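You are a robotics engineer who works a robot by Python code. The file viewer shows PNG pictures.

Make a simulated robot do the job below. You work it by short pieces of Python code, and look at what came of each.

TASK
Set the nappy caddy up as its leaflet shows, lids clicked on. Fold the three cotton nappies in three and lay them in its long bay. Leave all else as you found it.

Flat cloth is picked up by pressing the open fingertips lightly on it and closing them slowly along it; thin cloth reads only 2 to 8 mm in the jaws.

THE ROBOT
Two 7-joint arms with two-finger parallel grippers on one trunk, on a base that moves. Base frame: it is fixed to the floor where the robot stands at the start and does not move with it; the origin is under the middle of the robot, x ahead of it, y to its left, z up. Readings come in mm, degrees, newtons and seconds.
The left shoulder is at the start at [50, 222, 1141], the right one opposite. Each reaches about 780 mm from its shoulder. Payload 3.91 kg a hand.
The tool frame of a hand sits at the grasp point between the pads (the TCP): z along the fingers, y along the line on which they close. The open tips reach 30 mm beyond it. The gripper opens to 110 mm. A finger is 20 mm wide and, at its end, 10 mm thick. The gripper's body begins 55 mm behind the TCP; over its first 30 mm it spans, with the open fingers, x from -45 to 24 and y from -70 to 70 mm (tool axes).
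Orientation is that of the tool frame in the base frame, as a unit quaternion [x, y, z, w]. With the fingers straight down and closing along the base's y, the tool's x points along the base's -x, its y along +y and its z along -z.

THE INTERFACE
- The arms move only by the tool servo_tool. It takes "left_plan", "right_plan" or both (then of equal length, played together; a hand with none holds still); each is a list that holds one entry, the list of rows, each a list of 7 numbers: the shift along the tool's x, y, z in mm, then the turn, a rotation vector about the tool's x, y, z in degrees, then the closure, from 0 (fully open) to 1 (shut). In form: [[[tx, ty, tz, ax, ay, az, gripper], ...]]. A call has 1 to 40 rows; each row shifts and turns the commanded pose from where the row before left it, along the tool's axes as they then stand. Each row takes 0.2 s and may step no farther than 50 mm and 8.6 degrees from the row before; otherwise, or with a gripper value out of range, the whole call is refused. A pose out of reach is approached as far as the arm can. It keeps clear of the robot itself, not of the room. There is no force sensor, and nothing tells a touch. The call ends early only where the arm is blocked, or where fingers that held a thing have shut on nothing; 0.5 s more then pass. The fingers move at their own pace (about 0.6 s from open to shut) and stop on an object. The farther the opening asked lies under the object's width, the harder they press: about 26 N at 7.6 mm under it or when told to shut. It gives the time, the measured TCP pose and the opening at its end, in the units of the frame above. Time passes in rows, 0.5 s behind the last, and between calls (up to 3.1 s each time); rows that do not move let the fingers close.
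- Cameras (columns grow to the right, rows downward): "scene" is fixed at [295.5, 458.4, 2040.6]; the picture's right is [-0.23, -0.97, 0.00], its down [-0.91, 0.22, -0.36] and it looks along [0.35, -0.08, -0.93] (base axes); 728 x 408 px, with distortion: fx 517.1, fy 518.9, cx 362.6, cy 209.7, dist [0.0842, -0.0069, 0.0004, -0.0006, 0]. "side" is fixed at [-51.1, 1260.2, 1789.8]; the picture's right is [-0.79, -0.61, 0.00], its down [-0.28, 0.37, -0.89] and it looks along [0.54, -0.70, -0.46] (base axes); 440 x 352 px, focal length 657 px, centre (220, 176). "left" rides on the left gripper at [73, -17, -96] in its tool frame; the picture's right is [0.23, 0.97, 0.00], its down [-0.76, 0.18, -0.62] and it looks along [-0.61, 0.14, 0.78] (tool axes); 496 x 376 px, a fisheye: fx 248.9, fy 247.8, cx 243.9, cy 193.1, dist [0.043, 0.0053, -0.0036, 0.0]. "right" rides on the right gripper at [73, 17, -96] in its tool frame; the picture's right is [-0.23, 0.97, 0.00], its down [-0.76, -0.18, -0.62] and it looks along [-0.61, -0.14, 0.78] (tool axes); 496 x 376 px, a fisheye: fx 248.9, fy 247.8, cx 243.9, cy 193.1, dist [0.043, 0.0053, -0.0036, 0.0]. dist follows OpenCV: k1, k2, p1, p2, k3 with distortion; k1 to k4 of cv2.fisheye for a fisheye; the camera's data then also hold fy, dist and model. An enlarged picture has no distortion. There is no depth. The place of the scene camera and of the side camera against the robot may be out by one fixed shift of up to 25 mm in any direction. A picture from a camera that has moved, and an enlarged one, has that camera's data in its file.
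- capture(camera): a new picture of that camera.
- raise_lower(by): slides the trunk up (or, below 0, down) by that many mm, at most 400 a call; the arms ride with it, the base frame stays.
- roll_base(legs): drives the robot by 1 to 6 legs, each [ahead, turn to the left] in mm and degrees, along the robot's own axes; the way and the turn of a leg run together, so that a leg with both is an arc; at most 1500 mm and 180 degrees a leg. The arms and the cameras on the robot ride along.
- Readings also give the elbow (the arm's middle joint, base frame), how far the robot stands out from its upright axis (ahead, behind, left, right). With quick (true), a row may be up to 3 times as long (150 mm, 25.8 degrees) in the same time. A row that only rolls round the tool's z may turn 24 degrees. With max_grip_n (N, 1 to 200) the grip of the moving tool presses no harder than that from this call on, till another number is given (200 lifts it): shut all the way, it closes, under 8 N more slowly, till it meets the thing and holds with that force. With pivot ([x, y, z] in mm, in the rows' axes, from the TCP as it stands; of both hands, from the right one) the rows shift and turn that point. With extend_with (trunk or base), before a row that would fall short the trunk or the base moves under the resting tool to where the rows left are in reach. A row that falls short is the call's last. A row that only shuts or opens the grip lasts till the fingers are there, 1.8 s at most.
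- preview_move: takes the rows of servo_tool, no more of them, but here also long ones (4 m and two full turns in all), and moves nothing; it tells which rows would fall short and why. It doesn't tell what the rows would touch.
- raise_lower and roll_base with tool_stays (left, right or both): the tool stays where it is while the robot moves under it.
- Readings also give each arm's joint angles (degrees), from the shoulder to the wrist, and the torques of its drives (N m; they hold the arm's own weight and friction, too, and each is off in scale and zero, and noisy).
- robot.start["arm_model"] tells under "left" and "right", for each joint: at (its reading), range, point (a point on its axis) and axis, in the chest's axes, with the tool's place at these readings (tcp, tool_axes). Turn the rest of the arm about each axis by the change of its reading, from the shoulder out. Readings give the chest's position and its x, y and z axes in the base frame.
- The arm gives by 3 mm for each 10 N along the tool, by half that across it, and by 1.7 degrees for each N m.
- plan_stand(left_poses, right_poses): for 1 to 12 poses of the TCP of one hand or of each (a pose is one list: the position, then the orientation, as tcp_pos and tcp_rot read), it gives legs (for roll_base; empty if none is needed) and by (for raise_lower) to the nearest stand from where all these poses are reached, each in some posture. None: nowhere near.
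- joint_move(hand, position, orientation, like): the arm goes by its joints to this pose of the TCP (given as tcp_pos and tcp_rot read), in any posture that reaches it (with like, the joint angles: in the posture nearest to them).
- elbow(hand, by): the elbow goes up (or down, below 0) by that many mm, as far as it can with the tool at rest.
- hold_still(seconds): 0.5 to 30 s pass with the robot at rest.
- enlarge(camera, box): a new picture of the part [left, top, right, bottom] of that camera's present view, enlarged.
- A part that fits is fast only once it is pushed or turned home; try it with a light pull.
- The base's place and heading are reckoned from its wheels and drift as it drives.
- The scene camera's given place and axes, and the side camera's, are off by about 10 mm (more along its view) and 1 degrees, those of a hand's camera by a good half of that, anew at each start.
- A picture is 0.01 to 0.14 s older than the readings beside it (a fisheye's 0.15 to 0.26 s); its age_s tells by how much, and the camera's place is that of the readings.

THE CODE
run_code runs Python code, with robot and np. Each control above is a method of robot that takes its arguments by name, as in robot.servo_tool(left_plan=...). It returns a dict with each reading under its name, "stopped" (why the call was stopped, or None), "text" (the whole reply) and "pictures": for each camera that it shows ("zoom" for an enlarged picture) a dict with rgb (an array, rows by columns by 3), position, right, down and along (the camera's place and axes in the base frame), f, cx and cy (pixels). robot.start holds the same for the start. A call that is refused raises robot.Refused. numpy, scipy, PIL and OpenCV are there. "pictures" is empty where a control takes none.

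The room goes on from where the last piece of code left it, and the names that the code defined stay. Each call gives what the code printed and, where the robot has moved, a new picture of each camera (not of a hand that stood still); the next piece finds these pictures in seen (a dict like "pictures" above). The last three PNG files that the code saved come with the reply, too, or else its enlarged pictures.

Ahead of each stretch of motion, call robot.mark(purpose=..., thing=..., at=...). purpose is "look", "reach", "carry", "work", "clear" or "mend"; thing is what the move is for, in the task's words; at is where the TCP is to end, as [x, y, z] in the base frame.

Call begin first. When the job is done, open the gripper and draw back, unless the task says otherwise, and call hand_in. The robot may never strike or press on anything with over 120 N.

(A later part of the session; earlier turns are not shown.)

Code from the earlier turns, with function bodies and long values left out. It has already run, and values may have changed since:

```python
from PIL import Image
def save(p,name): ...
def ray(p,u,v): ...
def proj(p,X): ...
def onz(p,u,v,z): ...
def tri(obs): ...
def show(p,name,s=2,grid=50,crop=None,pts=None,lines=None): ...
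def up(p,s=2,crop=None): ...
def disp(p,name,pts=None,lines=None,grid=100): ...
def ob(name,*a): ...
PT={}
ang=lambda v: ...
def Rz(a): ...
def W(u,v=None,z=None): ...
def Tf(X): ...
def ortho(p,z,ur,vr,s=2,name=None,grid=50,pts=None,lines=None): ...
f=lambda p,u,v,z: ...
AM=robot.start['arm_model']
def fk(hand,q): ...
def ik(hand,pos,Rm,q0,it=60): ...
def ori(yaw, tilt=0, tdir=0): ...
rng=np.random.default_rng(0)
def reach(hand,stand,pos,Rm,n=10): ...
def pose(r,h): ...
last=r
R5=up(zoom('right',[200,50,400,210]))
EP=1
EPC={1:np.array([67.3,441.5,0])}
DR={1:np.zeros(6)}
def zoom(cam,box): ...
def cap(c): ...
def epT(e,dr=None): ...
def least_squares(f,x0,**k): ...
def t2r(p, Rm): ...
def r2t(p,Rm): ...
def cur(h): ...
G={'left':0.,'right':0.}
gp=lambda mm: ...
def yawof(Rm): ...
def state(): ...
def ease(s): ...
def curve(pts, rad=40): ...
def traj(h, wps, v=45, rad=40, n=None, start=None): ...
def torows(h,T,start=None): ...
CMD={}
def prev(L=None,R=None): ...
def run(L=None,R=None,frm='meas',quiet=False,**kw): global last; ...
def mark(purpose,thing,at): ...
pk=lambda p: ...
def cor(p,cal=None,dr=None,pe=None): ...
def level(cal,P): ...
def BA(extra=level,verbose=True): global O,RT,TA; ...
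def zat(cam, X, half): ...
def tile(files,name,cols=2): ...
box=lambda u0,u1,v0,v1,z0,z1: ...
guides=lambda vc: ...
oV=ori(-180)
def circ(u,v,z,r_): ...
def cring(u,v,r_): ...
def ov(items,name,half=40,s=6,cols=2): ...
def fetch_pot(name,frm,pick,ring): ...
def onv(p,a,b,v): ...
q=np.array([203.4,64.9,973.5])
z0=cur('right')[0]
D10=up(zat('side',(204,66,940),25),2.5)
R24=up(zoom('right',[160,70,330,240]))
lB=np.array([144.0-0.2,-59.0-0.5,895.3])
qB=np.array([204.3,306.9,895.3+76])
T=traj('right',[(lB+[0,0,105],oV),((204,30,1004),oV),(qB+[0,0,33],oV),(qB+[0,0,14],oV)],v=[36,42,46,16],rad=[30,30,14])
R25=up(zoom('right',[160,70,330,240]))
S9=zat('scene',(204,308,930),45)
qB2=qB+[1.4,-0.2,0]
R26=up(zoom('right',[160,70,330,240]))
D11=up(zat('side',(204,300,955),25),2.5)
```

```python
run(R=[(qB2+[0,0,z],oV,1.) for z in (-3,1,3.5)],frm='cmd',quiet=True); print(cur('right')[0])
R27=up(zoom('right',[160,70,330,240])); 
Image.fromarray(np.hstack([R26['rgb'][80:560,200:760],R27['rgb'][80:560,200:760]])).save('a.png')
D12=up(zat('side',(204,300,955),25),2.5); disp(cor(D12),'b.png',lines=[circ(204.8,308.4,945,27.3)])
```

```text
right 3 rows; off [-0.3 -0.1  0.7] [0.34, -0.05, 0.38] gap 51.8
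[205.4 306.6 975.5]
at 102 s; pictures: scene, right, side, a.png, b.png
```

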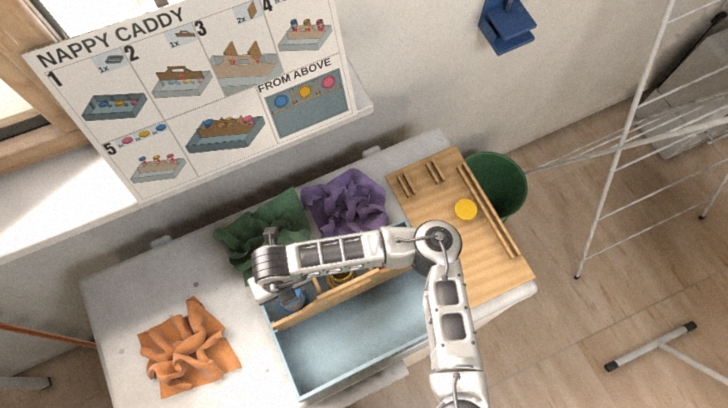

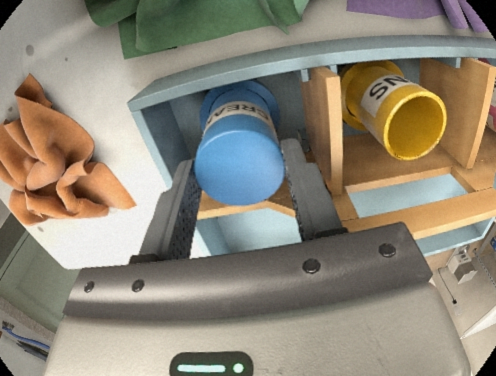

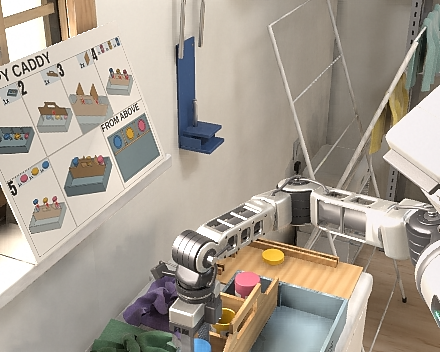

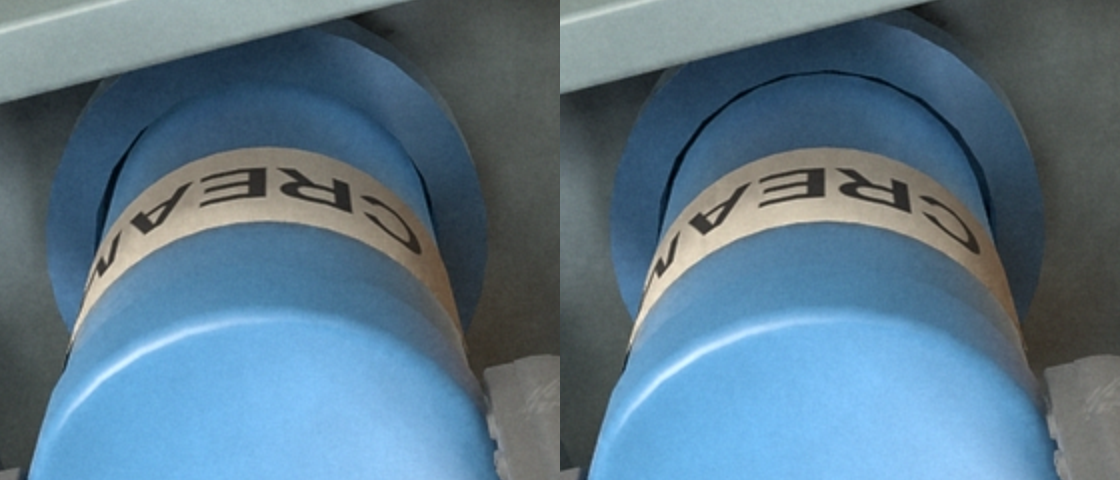

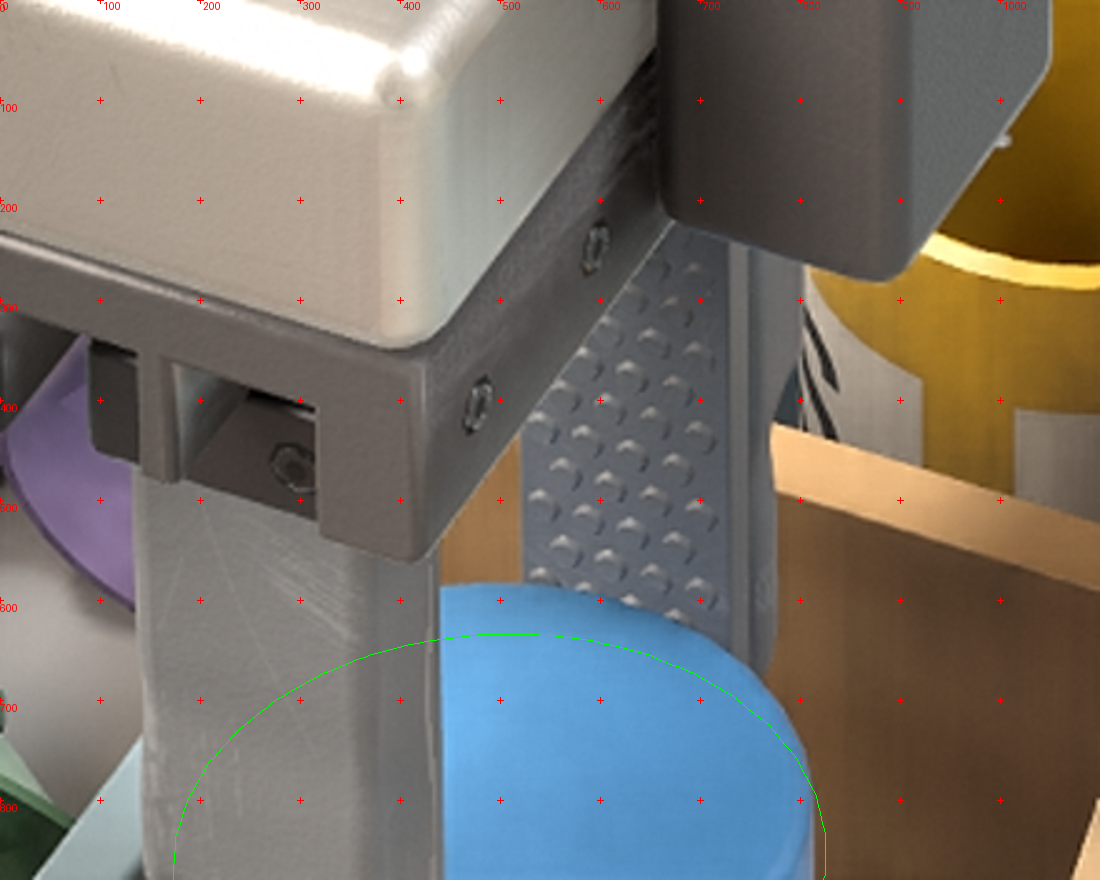

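```python
run(R=[(qB2+[0,0,z],oV,1.) for z in (0,-2.5)],frm='cmd',quiet=True); print(cur('right')[0])
mark('clear','blue lid',qB2+[0,0,30])
run(R=[(qB2+[0,0,-1.5],oV,gp(62))]*2,frm='cmd',quiet=True)
lY=np.array([225.0-1.2,-149.6-0.3,895.3]); oY=ori(-112)
mark('reach','yellow lid',lY)
T=traj('right',[(qB2+[0,0,36],oV,63),((208,60,1008),ori(-160),65),(lY+[0,3,95],ori(-120),65),(lY+[0,0,30],oY),(lY,oY)],v=[25,47,42,35,18],rad=[16,30,45,5])
T+=[(lY,oY,1.)]
run(R=T,frm='cmd',quiet=True); print(cur('right')[0])
assert 50<last['right_finger_gap']<58
qY=np.array([204.8,185.2,895.3+75.5])
mark('carry','yellow lid',qY)
T=traj('right',[(lY+[0,0,40],oY),((212,-60,1005),ori(-135)),((206,110,1008),ori(-172)),(qY+[0,0,35],oV),(qY+[0,0,14],oV)],v=[30,42,44,40,16],rad=[20,50,20,14])
run(R=T,frm='cmd')
R28=up(zoom('right',[160,70,330,240])); disp(cor(R28),'a.png')
D13=up(zat('side',(204,186,945),25),2.5); disp(cor(D13),'b.png',lines=[circ(205.4,186.3,933,26.2),circ(205.4,186.3,959.3,27.3)])
S9=zat('scene',(204,186,930),45)
ov([(R28,205.4,186.3,959.3,[27.3]),(R28,205.4,186.3,933,[26.2,23.2]),(S9,205.4,186.3,959.3,[27.3]),(S9,205.4,186.3,933,[26.2,23.2])],'c.png',cols=2)
```

```text
right 2 rows; off [-0.1  0.1  1.8] [0.32, -0.16, 0.38] gap 51.8
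[205.6 306.8 970.6]
right 2 rows; off [-0.2  0.1  0.7] [0.32, -0.16, 0.38] gap 61.6
right 18 rows; off [0.7 0.4 0.1] [0.15, -0.06, 0.19] gap 51.8
[ 224.5 -149.5  895.4]
right 14 rows; off [-0.5  0.7  0.2] [0.11, -0.02, 0.27] gap 51.8
left [-167.   692.  1136.8] yaw 27.3 z-axis [0.0, -0.0, -1.0] gap 110.2 q [-8.3, 121.3, 27.8, 129.4, -55.2, 83.3, -132.7] tq [5.28, 5.96, 4.08, -3.04, 0.05, 0.03, -0.03]
right [204.3 185.9 985. ] yaw -179.7 z-axis [0.0, 0.002, -1.0] gap 51.8 q [74.1, 73.5, -74.7, 110.3, -94.1, 91.5, 63.2] tq [8.39, 0.32, 6.09, -1.89, -0.08, 0.12, 0.05]
t 111.3 chest [67.4, 441.8, 1191.0] stopped None
at 111 s; pictures: scene, right, side, a.png, b.png, c.png
```

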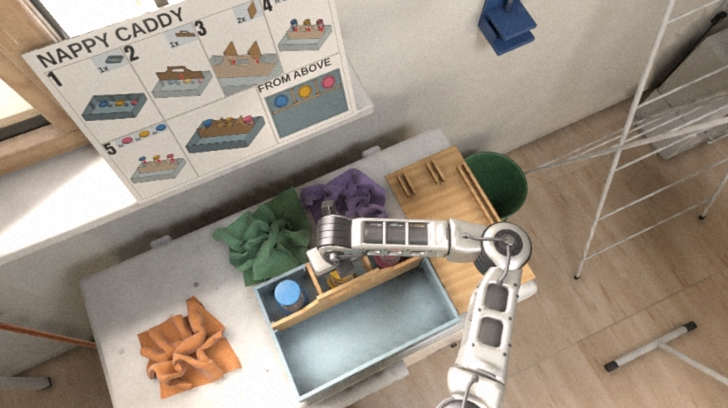

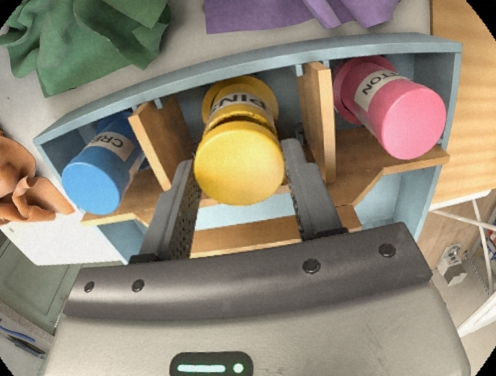

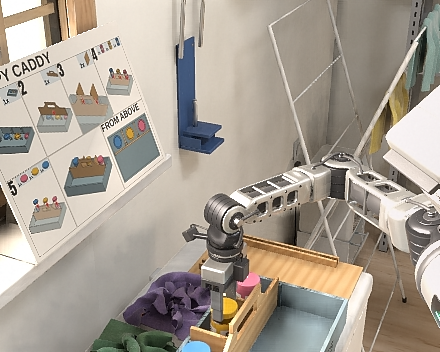

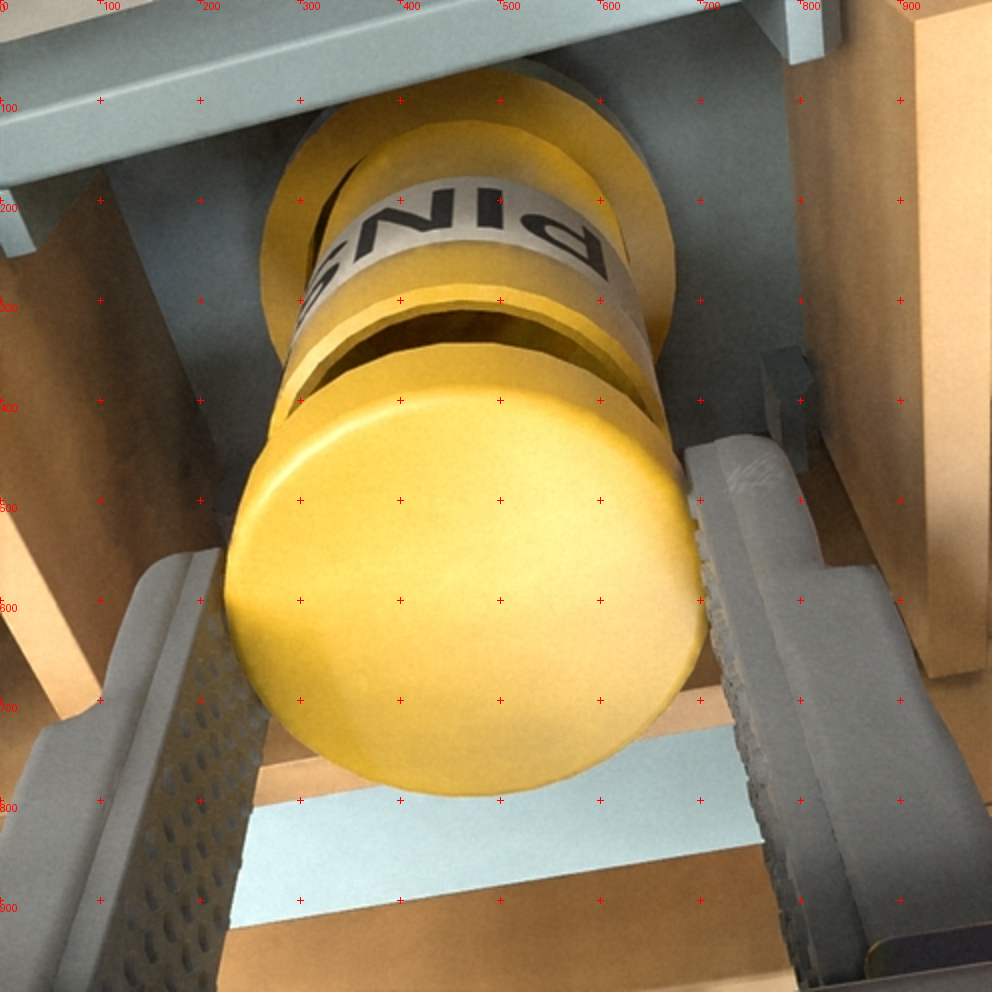

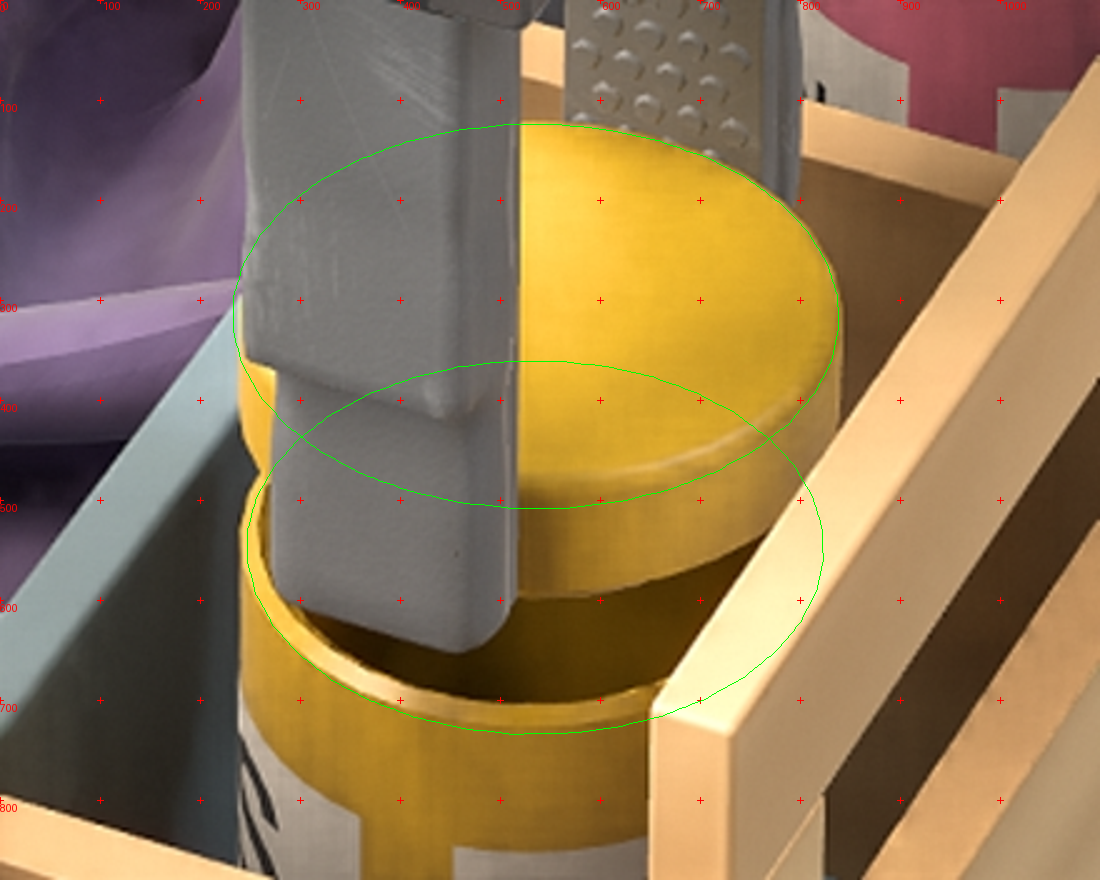

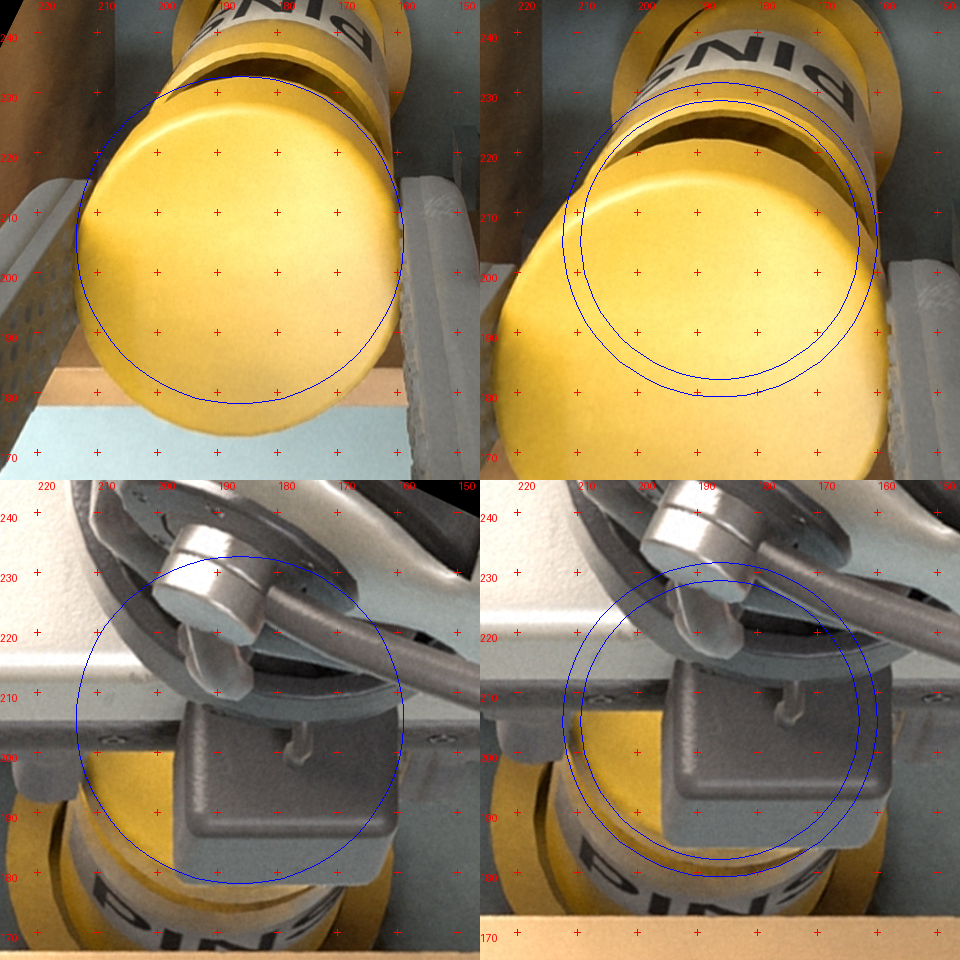

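```python
mark('work','yellow lid',qY)
qY2=qY+[1.1,-0.3,0]
run(R=[(qY2+[0,0,z],oV,1.) for z in (11,8,5,2,-1,-4,-7,-9.5,-9.5)],frm='cmd',quiet=True); print(cur('right')[0],last['right_joint torques'])
D14=up(zat('side',(204,186,945),25),1.5)
run(R=[(qY2+[0,0,z],oV,1.) for z in (-3,1,3.5)],frm='cmd',quiet=True); print(cur('right')[0])
D15=up(zat('side',(204,186,945),25),1.5)
Image.fromarray(np.hstack([D14['rgb'],D15['rgb']])).save('a.png')
```

```text
right 9 rows; off [-0.2  0.5  8.2] [-0.49, -0.19, 0.27] gap 51.8
[205.7 185.4 969.5] [4.29, -0.81, 2.05, -2.85, 0.02, -0.8, 0.03]
right 3 rows; off [ 0.1 -0.1  0.1] [0.11, -0.02, 0.27] gap 51.8
[206.  184.8 974.4]
at 114 s; pictures: scene, right, side, a.png
```

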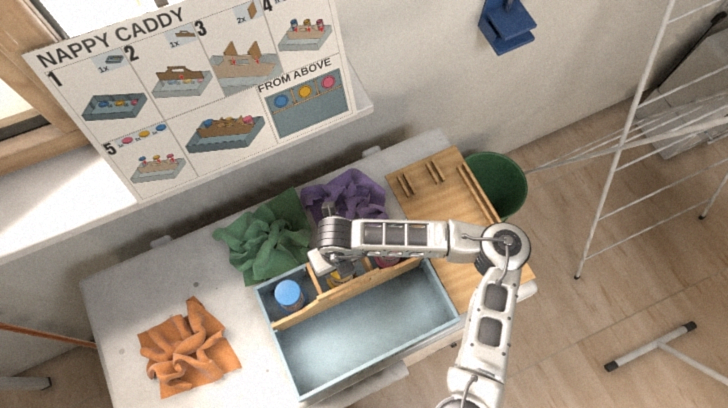

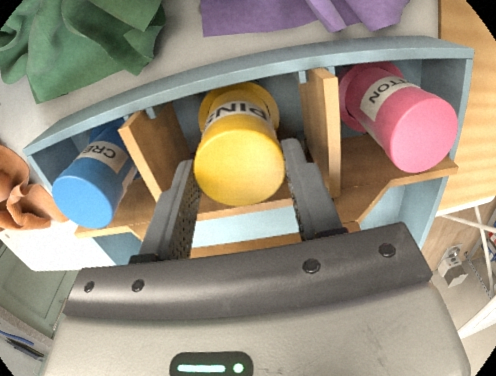

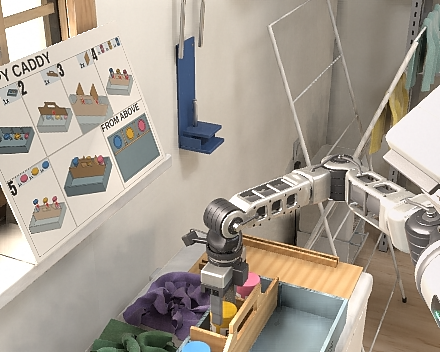

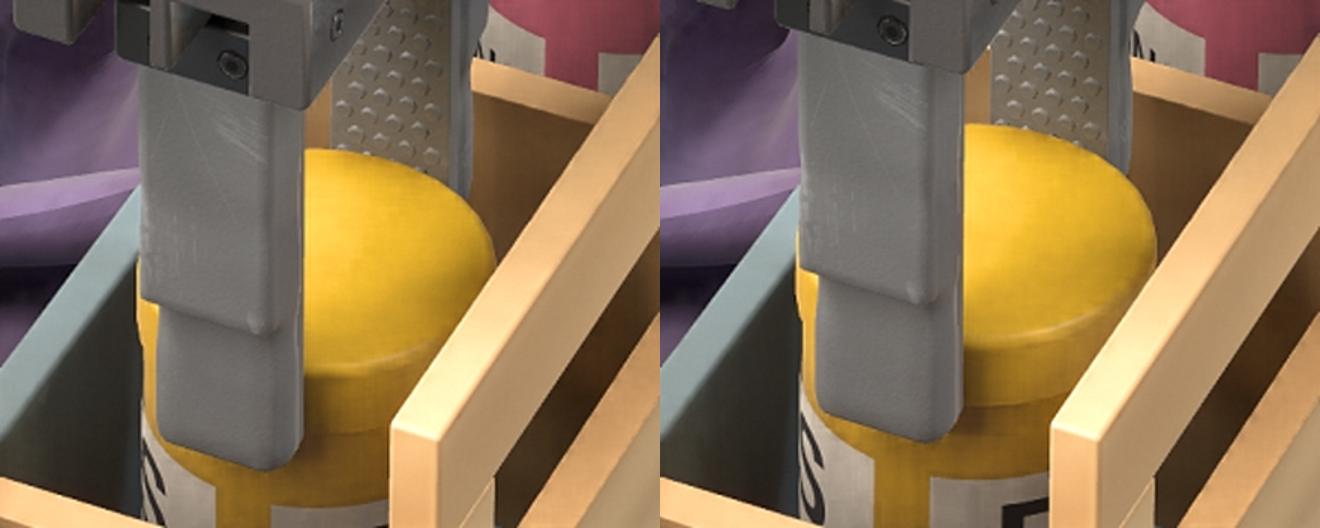

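```python
run(R=[(qY2+[0,0,z],oV,1.) for z in (0,-2.5)],frm='cmd',quiet=True); print(cur('right')[0])
mark('clear','yellow lid',qY2+[0,0,30])
run(R=[(qY2+[0,0,-1.5],oV,gp(62))]*2,frm='cmd',quiet=True)
So=zat('scene',(210,560,850),85); ortho(So,850,(90,340),(430,690),4,'a.png',grid=20)
disp(up(R5,1),'b.png')
stand=(*Tf(epT(EP)[0]@np.array([67.4,441.7,0])+epT(EP)[1])[:2],27.3,1190); print(stand)
def chk(items):
    for nm,hand,pos,o in items:
        b=reach(hand,stand,np.array(pos,float),o,n=8); print(nm,hand,b[1],round(b[2],1))
chk([('grasp','left',(150,625,880),ori(-90)),('grasp','right',(140,480,880),ori(-90)),('high','left',(120,690,1225),ori(-90)),('high','right',(120,430,1225),ori(-90)),('high30','left',(120,690,1215),ori(-90,30)),('high30','right',(120,430,1215),ori(-90,30)),
 ('bayhigh','left',(130,317,1225),ori(-90)),('bayhigh','right',(130,57,1225),ori(-90)),('bayhigh30','left',(120,317,1215),ori(-90,30)),('bayhigh30','right',(120,57,1215),ori(-90,30)),('baymid','left',(30,317,1080),ori(-90)),('baymid','right',(30,57,1080),ori(-90)),('baylow','left',(40,317,895),ori(-90)),('baylow','right',(40,57,895),ori(-90))])
```

```text
right 2 rows; off [ 0.3 -0.   1.8] [0.1, -0.14, 0.27] gap 51.8
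[206.2 184.9 970.1]
right 2 rows; off [ 0.3 -0.  -0.3] [0.1, -0.14, 0.27] gap 61.9
(np.float64(-306.46072263032505), np.float64(313.60267219732174), 27.3, 1190)
grasp left [ 69.1   9.8 -74.6  56.2  66.6 -87.8 -73.3] 0.1
grasp right [  68.8   19.1  -82.2   81.6 -109.9   87.7   -1.2] 0.2
high left [110.5  13.3 -80.5  45.3 -85.2 114.   97.3] 0.0
high right [113.8  24.3 -80.2  83.9 -69.2 110.9   2.7] 0.0
high30 left [ 139.    29.2 -128.7   84.7  124.8  -57.2  -75.7] 0.0
high30 right [ 150.    16.9 -122.4  103.7  -66.    77.1    6.6] 0.0
bayhigh left [106.4 -22.  -59.8  53.  -92.4 114.  141. ] 37.9
bayhigh right [ 27.6 109.9   4.1 108.1 -60.6 113.7 -42.5] 0.0
bayhigh30 left [ 107.   -16.3  -68.3   76.7 -105.7   97.9  154.1] 0.0
bayhigh30 right [ 74.9 110.7 -29.9 131.5 -78.4 101.4 -38.3] 0.0
baymid left [112.3 -13.  -94.   85.6 -67.5  83.  159.2] 0.0
baymid right [ 57.4 130.1 -48.4 143.  -65.3  82.9 -43.8] 1.5
baylow left [  61.2  -14.   -83.7   81.3 -120.    98.   154.3] 0.0
baylow right [  22.9  113.3  -66.7  139.5 -108.9   47.1  -23.5] 0.0
at 115 s; pictures: scene, right, side, a.png, b.png
```

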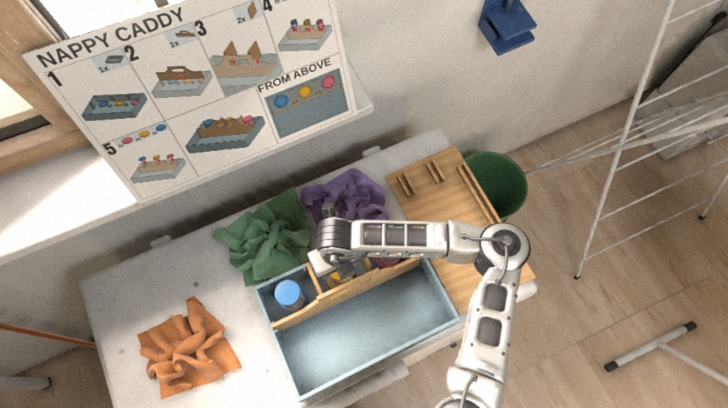

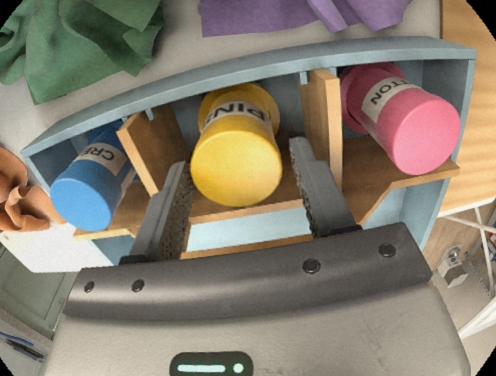

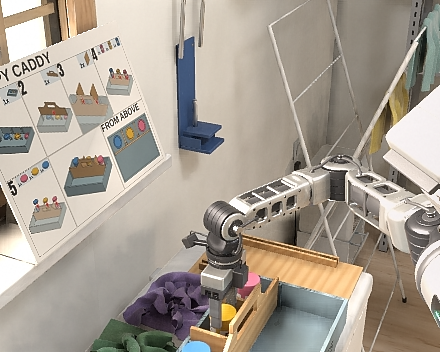

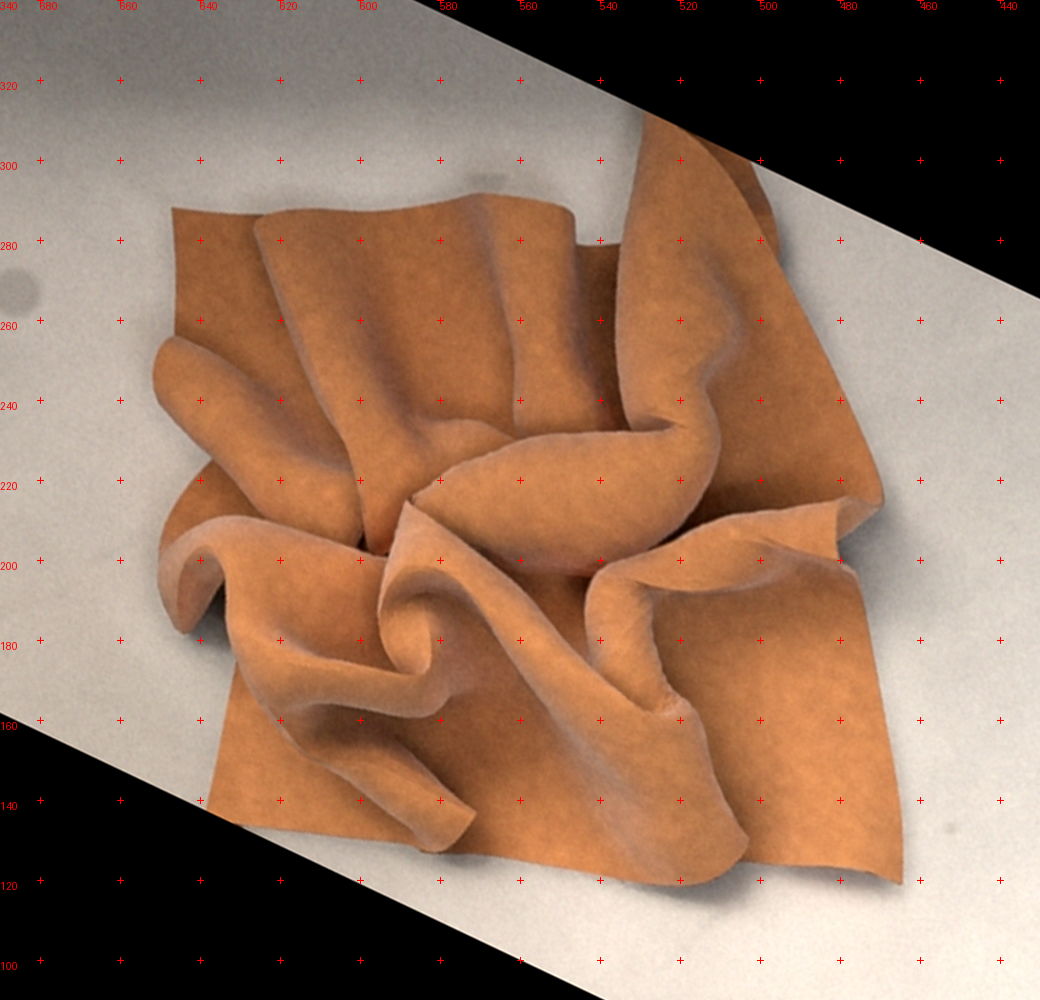

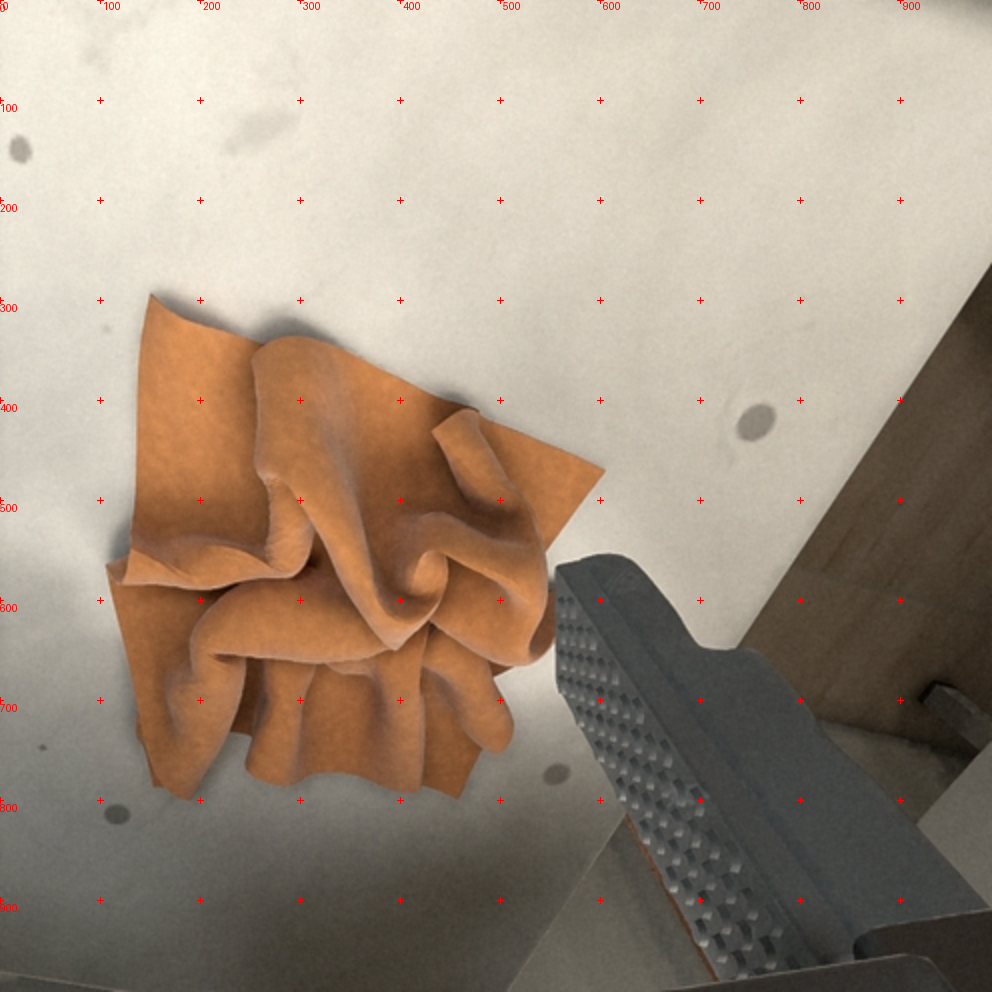

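```python
def reach(hand,stand,pos,Rm,n=8):
    su,sv,h,zc=stand; Rs=Rz(h); p=Rs.T@(np.array(pos)-[su,sv,zc]); Rr=Rs.T@Rm; rg=np.array(AM[hand]['range']); best=None
    for i in range(n):
        q0=np.array([rng.uniform(20,130),rng.uniform(10,110),rng.uniform(-120,-10),90,-85,85,0. if hand=='right' else 100.])
        q,e=ik(hand,p,Rr,q0,it=40)
        mg=np.minimum(q-rg[:,0],rg[:,1]-q).min()
        if q[5]<0: e=999
        sc=(e<1,mg if e<1 else -e)
        if best is None or sc>best[0]: best=(sc,q,e)
    return best
items=[('grasp','left',(150,625,880),ori(-90)),('grasp','right',(140,480,880),ori(-90)),('high','left',(110,680,1215),ori(-90,20)),('high','right',(110,420,1215),ori(-90,20)),
 ('bayhigh','left',(120,317,1215),ori(-90,20)),('bayhigh','right',(120,57,1215),ori(-90,20)),('baymid','left',(20,317,1080),ori(-90,10)),('baymid','right',(20,57,1080),ori(-90,10)),('baylow','left',(40,317,895),ori(-90)),('baylow','right',(40,57,895),ori(-90)),('green','left',(300,385,880),ori(-90)),('green','right',(300,385,880),ori(-90)),('purple','right',(295,185,880),ori(-90))]
for h in (0,6,12):
    st=(stand[0],stand[1],h,1190); print(h,[(nm,hand[0],round(float(reach(hand,st,np.array(pos,float),o)[0][1]))) for nm,hand,pos,o in items])
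```

```text
0 [('grasp', 'l', 43), ('grasp', 'r', -6), ('high', 'l', 17), ('high', 'r', 14), ('bayhigh', 'l', 5), ('bayhigh', 'r', 13), ('baymid', 'l', 4), ('baymid', 'r', 8), ('baylow', 'l', 4), ('baylow', 'r', 21), ('green', 'l', -1), ('green', 'r', -40), ('purple', 'r', 30)]
6 [('grasp', 'l', 43), ('grasp', 'r', 9), ('high', 'l', 23), ('high', 'r', 22), ('bayhigh', 'l', 12), ('bayhigh', 'r', 12), ('baymid', 'l', 4), ('baymid', 'r', 4), ('baylow', 'l', 2), ('baylow', 'r', 17), ('green', 'l', -20), ('green', 'r', -26), ('purple', 'r', 41)]
12 [('grasp', 'l', 42), ('grasp', 'r', 19), ('high', 'l', 20), ('high', 'r', 18), ('bayhigh', 'l', 12), ('bayhigh', 'r', 27), ('baymid', 'l', 3), ('baymid', 'r', -4), ('baylow', 'l', 9), ('baylow', 'r', 12), ('green', 'l', -45), ('green', 'r', -7), ('purple', 'r', 43)]
at 115 s; pictures: none, as the robot has not moved
```

```python
def reach(hand,stand,pos,Rm,n=8):
    su,sv,h,zc=stand; Rs=Rz(h); p=Rs.T@(np.array(pos)-[su,sv,zc]); Rr=Rs.T@Rm; rg=np.array(AM[hand]['range']); best=None
    for i in range(n):
        q0=np.array([rng.uniform(20,130),rng.uniform(10,110),rng.uniform(-120,-10),90,-85,85,0. if hand=='right' else rng.uniform(-90,90)])
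        q,e=ik(hand,p,Rr,q0,it=40)
        m=np.minimum(q-rg[:,0],rg[:,1]-q); mg=m.min()
        if q[5]<0: e=999
        sc=(e<1,mg if e<1 else -e)
        if best is None or sc>best[0]: best=(sc,q,e,int(m.argmin())+1)
    return best
items=[('grasp','left',(150,625,880),ori(90)),('grasp','right',(140,480,880),ori(-90)),('high','left',(110,680,1215),ori(90,20)),('high','right',(110,420,1215),ori(-90,20)),
 ('bayhigh','left',(120,317,1215),ori(90,15)),('bayhigh','right',(120,57,1215),ori(-90,15)),('baymid','left',(20,317,1080),ori(90,0)),('baymid','right',(20,57,1080),ori(-90,0)),('baylow','left',(40,317,895),ori(90)),('baylow','right',(40,57,895),ori(-90)),('green','left',(300,385,880),ori(90,15)),('green','right',(300,385,880),ori(-90,15,30))]
for h in (4,10):
    st=(stand[0],stand[1],h,1190); out=[]
    for nm,hand,pos,o in items:
        b=reach(hand,st,np.array(pos,float),o,n=12); out.append((nm,hand[0],round(float(b[0][1])),'J%d'%b[3]))
    print(h,out)
```

```text
4 [('grasp', 'l', 38, 'J3'), ('grasp', 'r', 6, 'J2'), ('high', 'l', 16, 'J6'), ('high', 'r', 17, 'J6'), ('bayhigh', 'l', 19, 'J6'), ('bayhigh', 'r', 12, 'J6'), ('baymid', 'l', 28, 'J6'), ('baymid', 'r', 12, 'J4'), ('baylow', 'l', 29, 'J6'), ('baylow', 'r', 18, 'J4'), ('green', 'l', 24, 'J2'), ('green', 'r', 13, 'J2')]
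10 [('grasp', 'l', 43, 'J3'), ('grasp', 'r', 16, 'J2'), ('high', 'l', 24, 'J6'), ('high', 'r', 19, 'J6'), ('bayhigh', 'l', 25, 'J2'), ('bayhigh', 'r', 23, 'J2'), ('baymid', 'l', 29, 'J6'), ('baymid', 'r', 8, 'J4'), ('baylow', 'l', 28, 'J6'), ('baylow', 'r', 14, 'J4'), ('green', 'l', 9, 'J2'), ('green', 'r', 28, 'J2')]
at 115 s; pictures: none, as the robot has not moved
```

```python
oR=ori(-90); oL=ori(90)
mark('reach','orange nappy',(143,478,880))
TR=traj('right',[(qY2+[0,0,72],oV,60),((160,420,1040),ori(-110),36),((143,476,960),oR,32)],v=[28,45,35],rad=[30,40])
TL=traj('left',[((100,705,1070),ori(80),50),((145,705,1010),oL,32)],n=len(TR))
prev(TL,TR)
run(TL,TR,frm='cmd')
r=robot.roll_base(legs=[[0,-19]],tool_stays='both'); last=r; print(r['text'])
```

```text
left hand would fall short: row 11, 12, 13, 14, 15, 16 (row 11: joint 1, 2 at its end (1 is at the shoulder); short by 7.0 mm and 1.0 degrees; another posture of the arm reaches the last pose; with extend_with the robot looks for a place from which the rows are in reach)
time: 118.1
left_tcp_pos: [342.7, 902.0, 1078.9]
left_tcp_rot: [-0.678, 0.735, -0.001, 0.002]
left_finger_gap: 57.2
left_joint angles: [-66.3, 146.7, 68.6, 83.5, -69.7, 84.5, -88.8]
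left_joint torques: [13.85, 0.59, 5.23, -1.59, 0.1, -0.06, -0.08]
left_elbow: [54.0, 912.0, 1288.0]
left hand out of reach, approached as far as the arm can: row 11 (row 11: joint 1, 2 at its end (1 is at the shoulder); short by 7.0 mm and 1.0 degrees)
right_tcp_pos: [514.0, 612.4, 1040.2]
right_tcp_rot: [0.807, 0.591, 0.001, 0.0]
right_finger_gap: 38.9
right_joint angles: [83.4, 37.8, -73.8, 99.3, -93.4, 102.7, 27.8]
right_joint torques: [12.25, -0.94, 5.99, -2.04, -0.03, 0.01, 0.11]
right_elbow: [544.0, 332.0, 1168.0]
left joints allow a turn about the tool's z of: [80.0, -260.0]
right joints allow a turn about the tool's z of: [140.0, -200.0]
trunk travel left (down, up): [-433.0, 50.0]
robot x, y, heading: [67.3, 441.5, 39.7]
stands out: [560.0, 290.0, 440.0, 460.0]
chest position: [67.5, 441.9, 1190.7]
chest axes: [[0.7685, 0.6399, -0.0002], [-0.6399, 0.7685, -0.0001], [0.0001, 0.0002, 1.0]]
left 16 rows; off [-83.4  -1.3  69.3] [0.05, -0.26, -17.09] gap 57.2
right 16 rows; off [ 23.3 -92.1  80.7] [0.07, -0.1, -30.04] gap 38.9
left [  61.6  703.7 1079.3] yaw 72.9 z-axis [0.005, 0.0, -1.0] gap 57.2 q [-66.3, 146.7, 68.6, 83.5, -69.7, 84.5, -88.8] tq [13.85, 0.59, 5.23, -1.59, 0.1, -0.06, -0.08]
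right [ 166.3  383.9 1040.7] yaw -120.0 z-axis [0.002, 0.001, -1.0] gap 38.9 q [83.4, 37.8, -73.8, 99.3, -93.4, 102.7, 27.8] tq [12.25, -0.94, 5.99, -2.04, -0.03, 0.01, 0.11]
t 118.1 chest [67.5, 441.9, 1190.7] stopped None
time: 121.6
left_tcp_pos: [342.7, 901.3, 1079.6]
left_tcp_rot: [-0.678, 0.735, -0.003, 0.002]
left_finger_gap: 57.2
left_joint angles: [-54.8, 115.4, 60.8, 103.7, -75.4, 89.4, -80.1]
left_joint torques: [9.76, 4.28, 5.67, -1.21, -0.06, 0.07, 0.02]
left_elbow: [58.0, 955.0, 1266.0]
right_tcp_pos: [514.5, 612.1, 1040.4]
right_tcp_rot: [0.807, 0.59, -0.001, -0.001]
right_finger_gap: 38.9
right_joint angles: [86.7, 9.2, -77.5, 76.4, -95.9, 100.8, 14.7]
right_joint torques: [14.64, -1.87, 5.71, -2.46, -0.08, 0.04, 0.04]
right_elbow: [480.0, 330.0, 1178.0]
trunk travel left (down, up): [-433.0, 50.0]
robot x, y, heading: [64.1, 441.2, 21.0]
stands out: [560.0, 290.0, 550.0, 320.0]
chest position: [67.4, 441.8, 1190.9]
chest axes: [[0.9353, 0.3538, 0.0001], [-0.3538, 0.9353, -0.0001], [-0.0001, 0.0001, 1.0]]
at 122 s; pictures: scene, right, left, side
```

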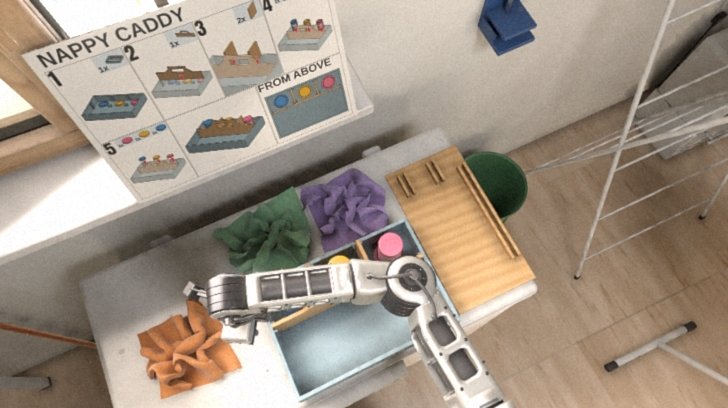

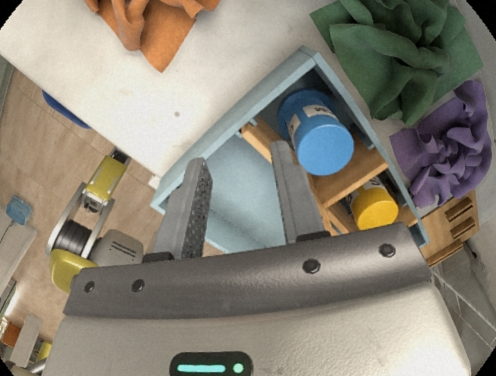

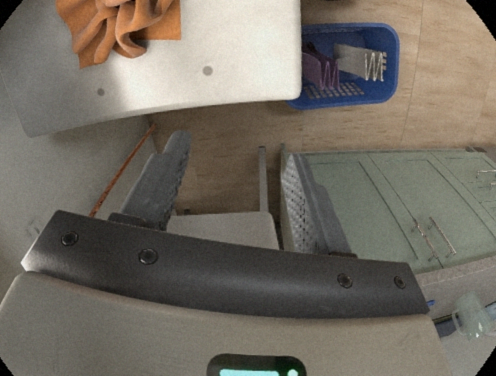

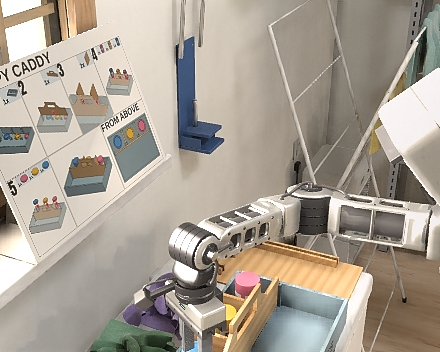

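```python
EP=2; EPC[2]=EPC[1].copy(); DR[2]=DR[1].copy(); CMD.clear(); G['left']=gp(57.2); G['right']=gp(38.9)
R30=up(zoom('right',[120,20,380,240])); disp(R30,'a.png')
L5=up(zoom('left',[60,0,320,130])); disp(L5,'b.png')
R31=up(zoom('right',[0,0,330,60])); disp(R31,'c.png')
for n in ('tNL','tFL','sp3','sp1','sp2','tFR'): print(n,proj(cor(R30),PT[n])[0],proj(cor(L5),PT[n])[0],proj(cor(R31),PT[n])[0])
```

```text
tNL [179.9 784.8] [ 1264.1 -4383.7] [672.2 838.7]
tFL [727.2 279.8] [-1752.1 -3042.8] [958.2 574.8]
sp3 [263.6 500.3] [ 478.1 -916.9] [715.9 690. ]
sp1 [ 684.6 -602.3] [-272.7  -44.9] [935.9 113.8]
sp2 [ -612.7 -1984. ] [290.5 652. ] [ 257.9 -608.3]
tFR [1123.5  931.4] [1656.1 3378.9] [1165.3  915.3]
at 122 s; pictures: a.png, b.png, c.png
```

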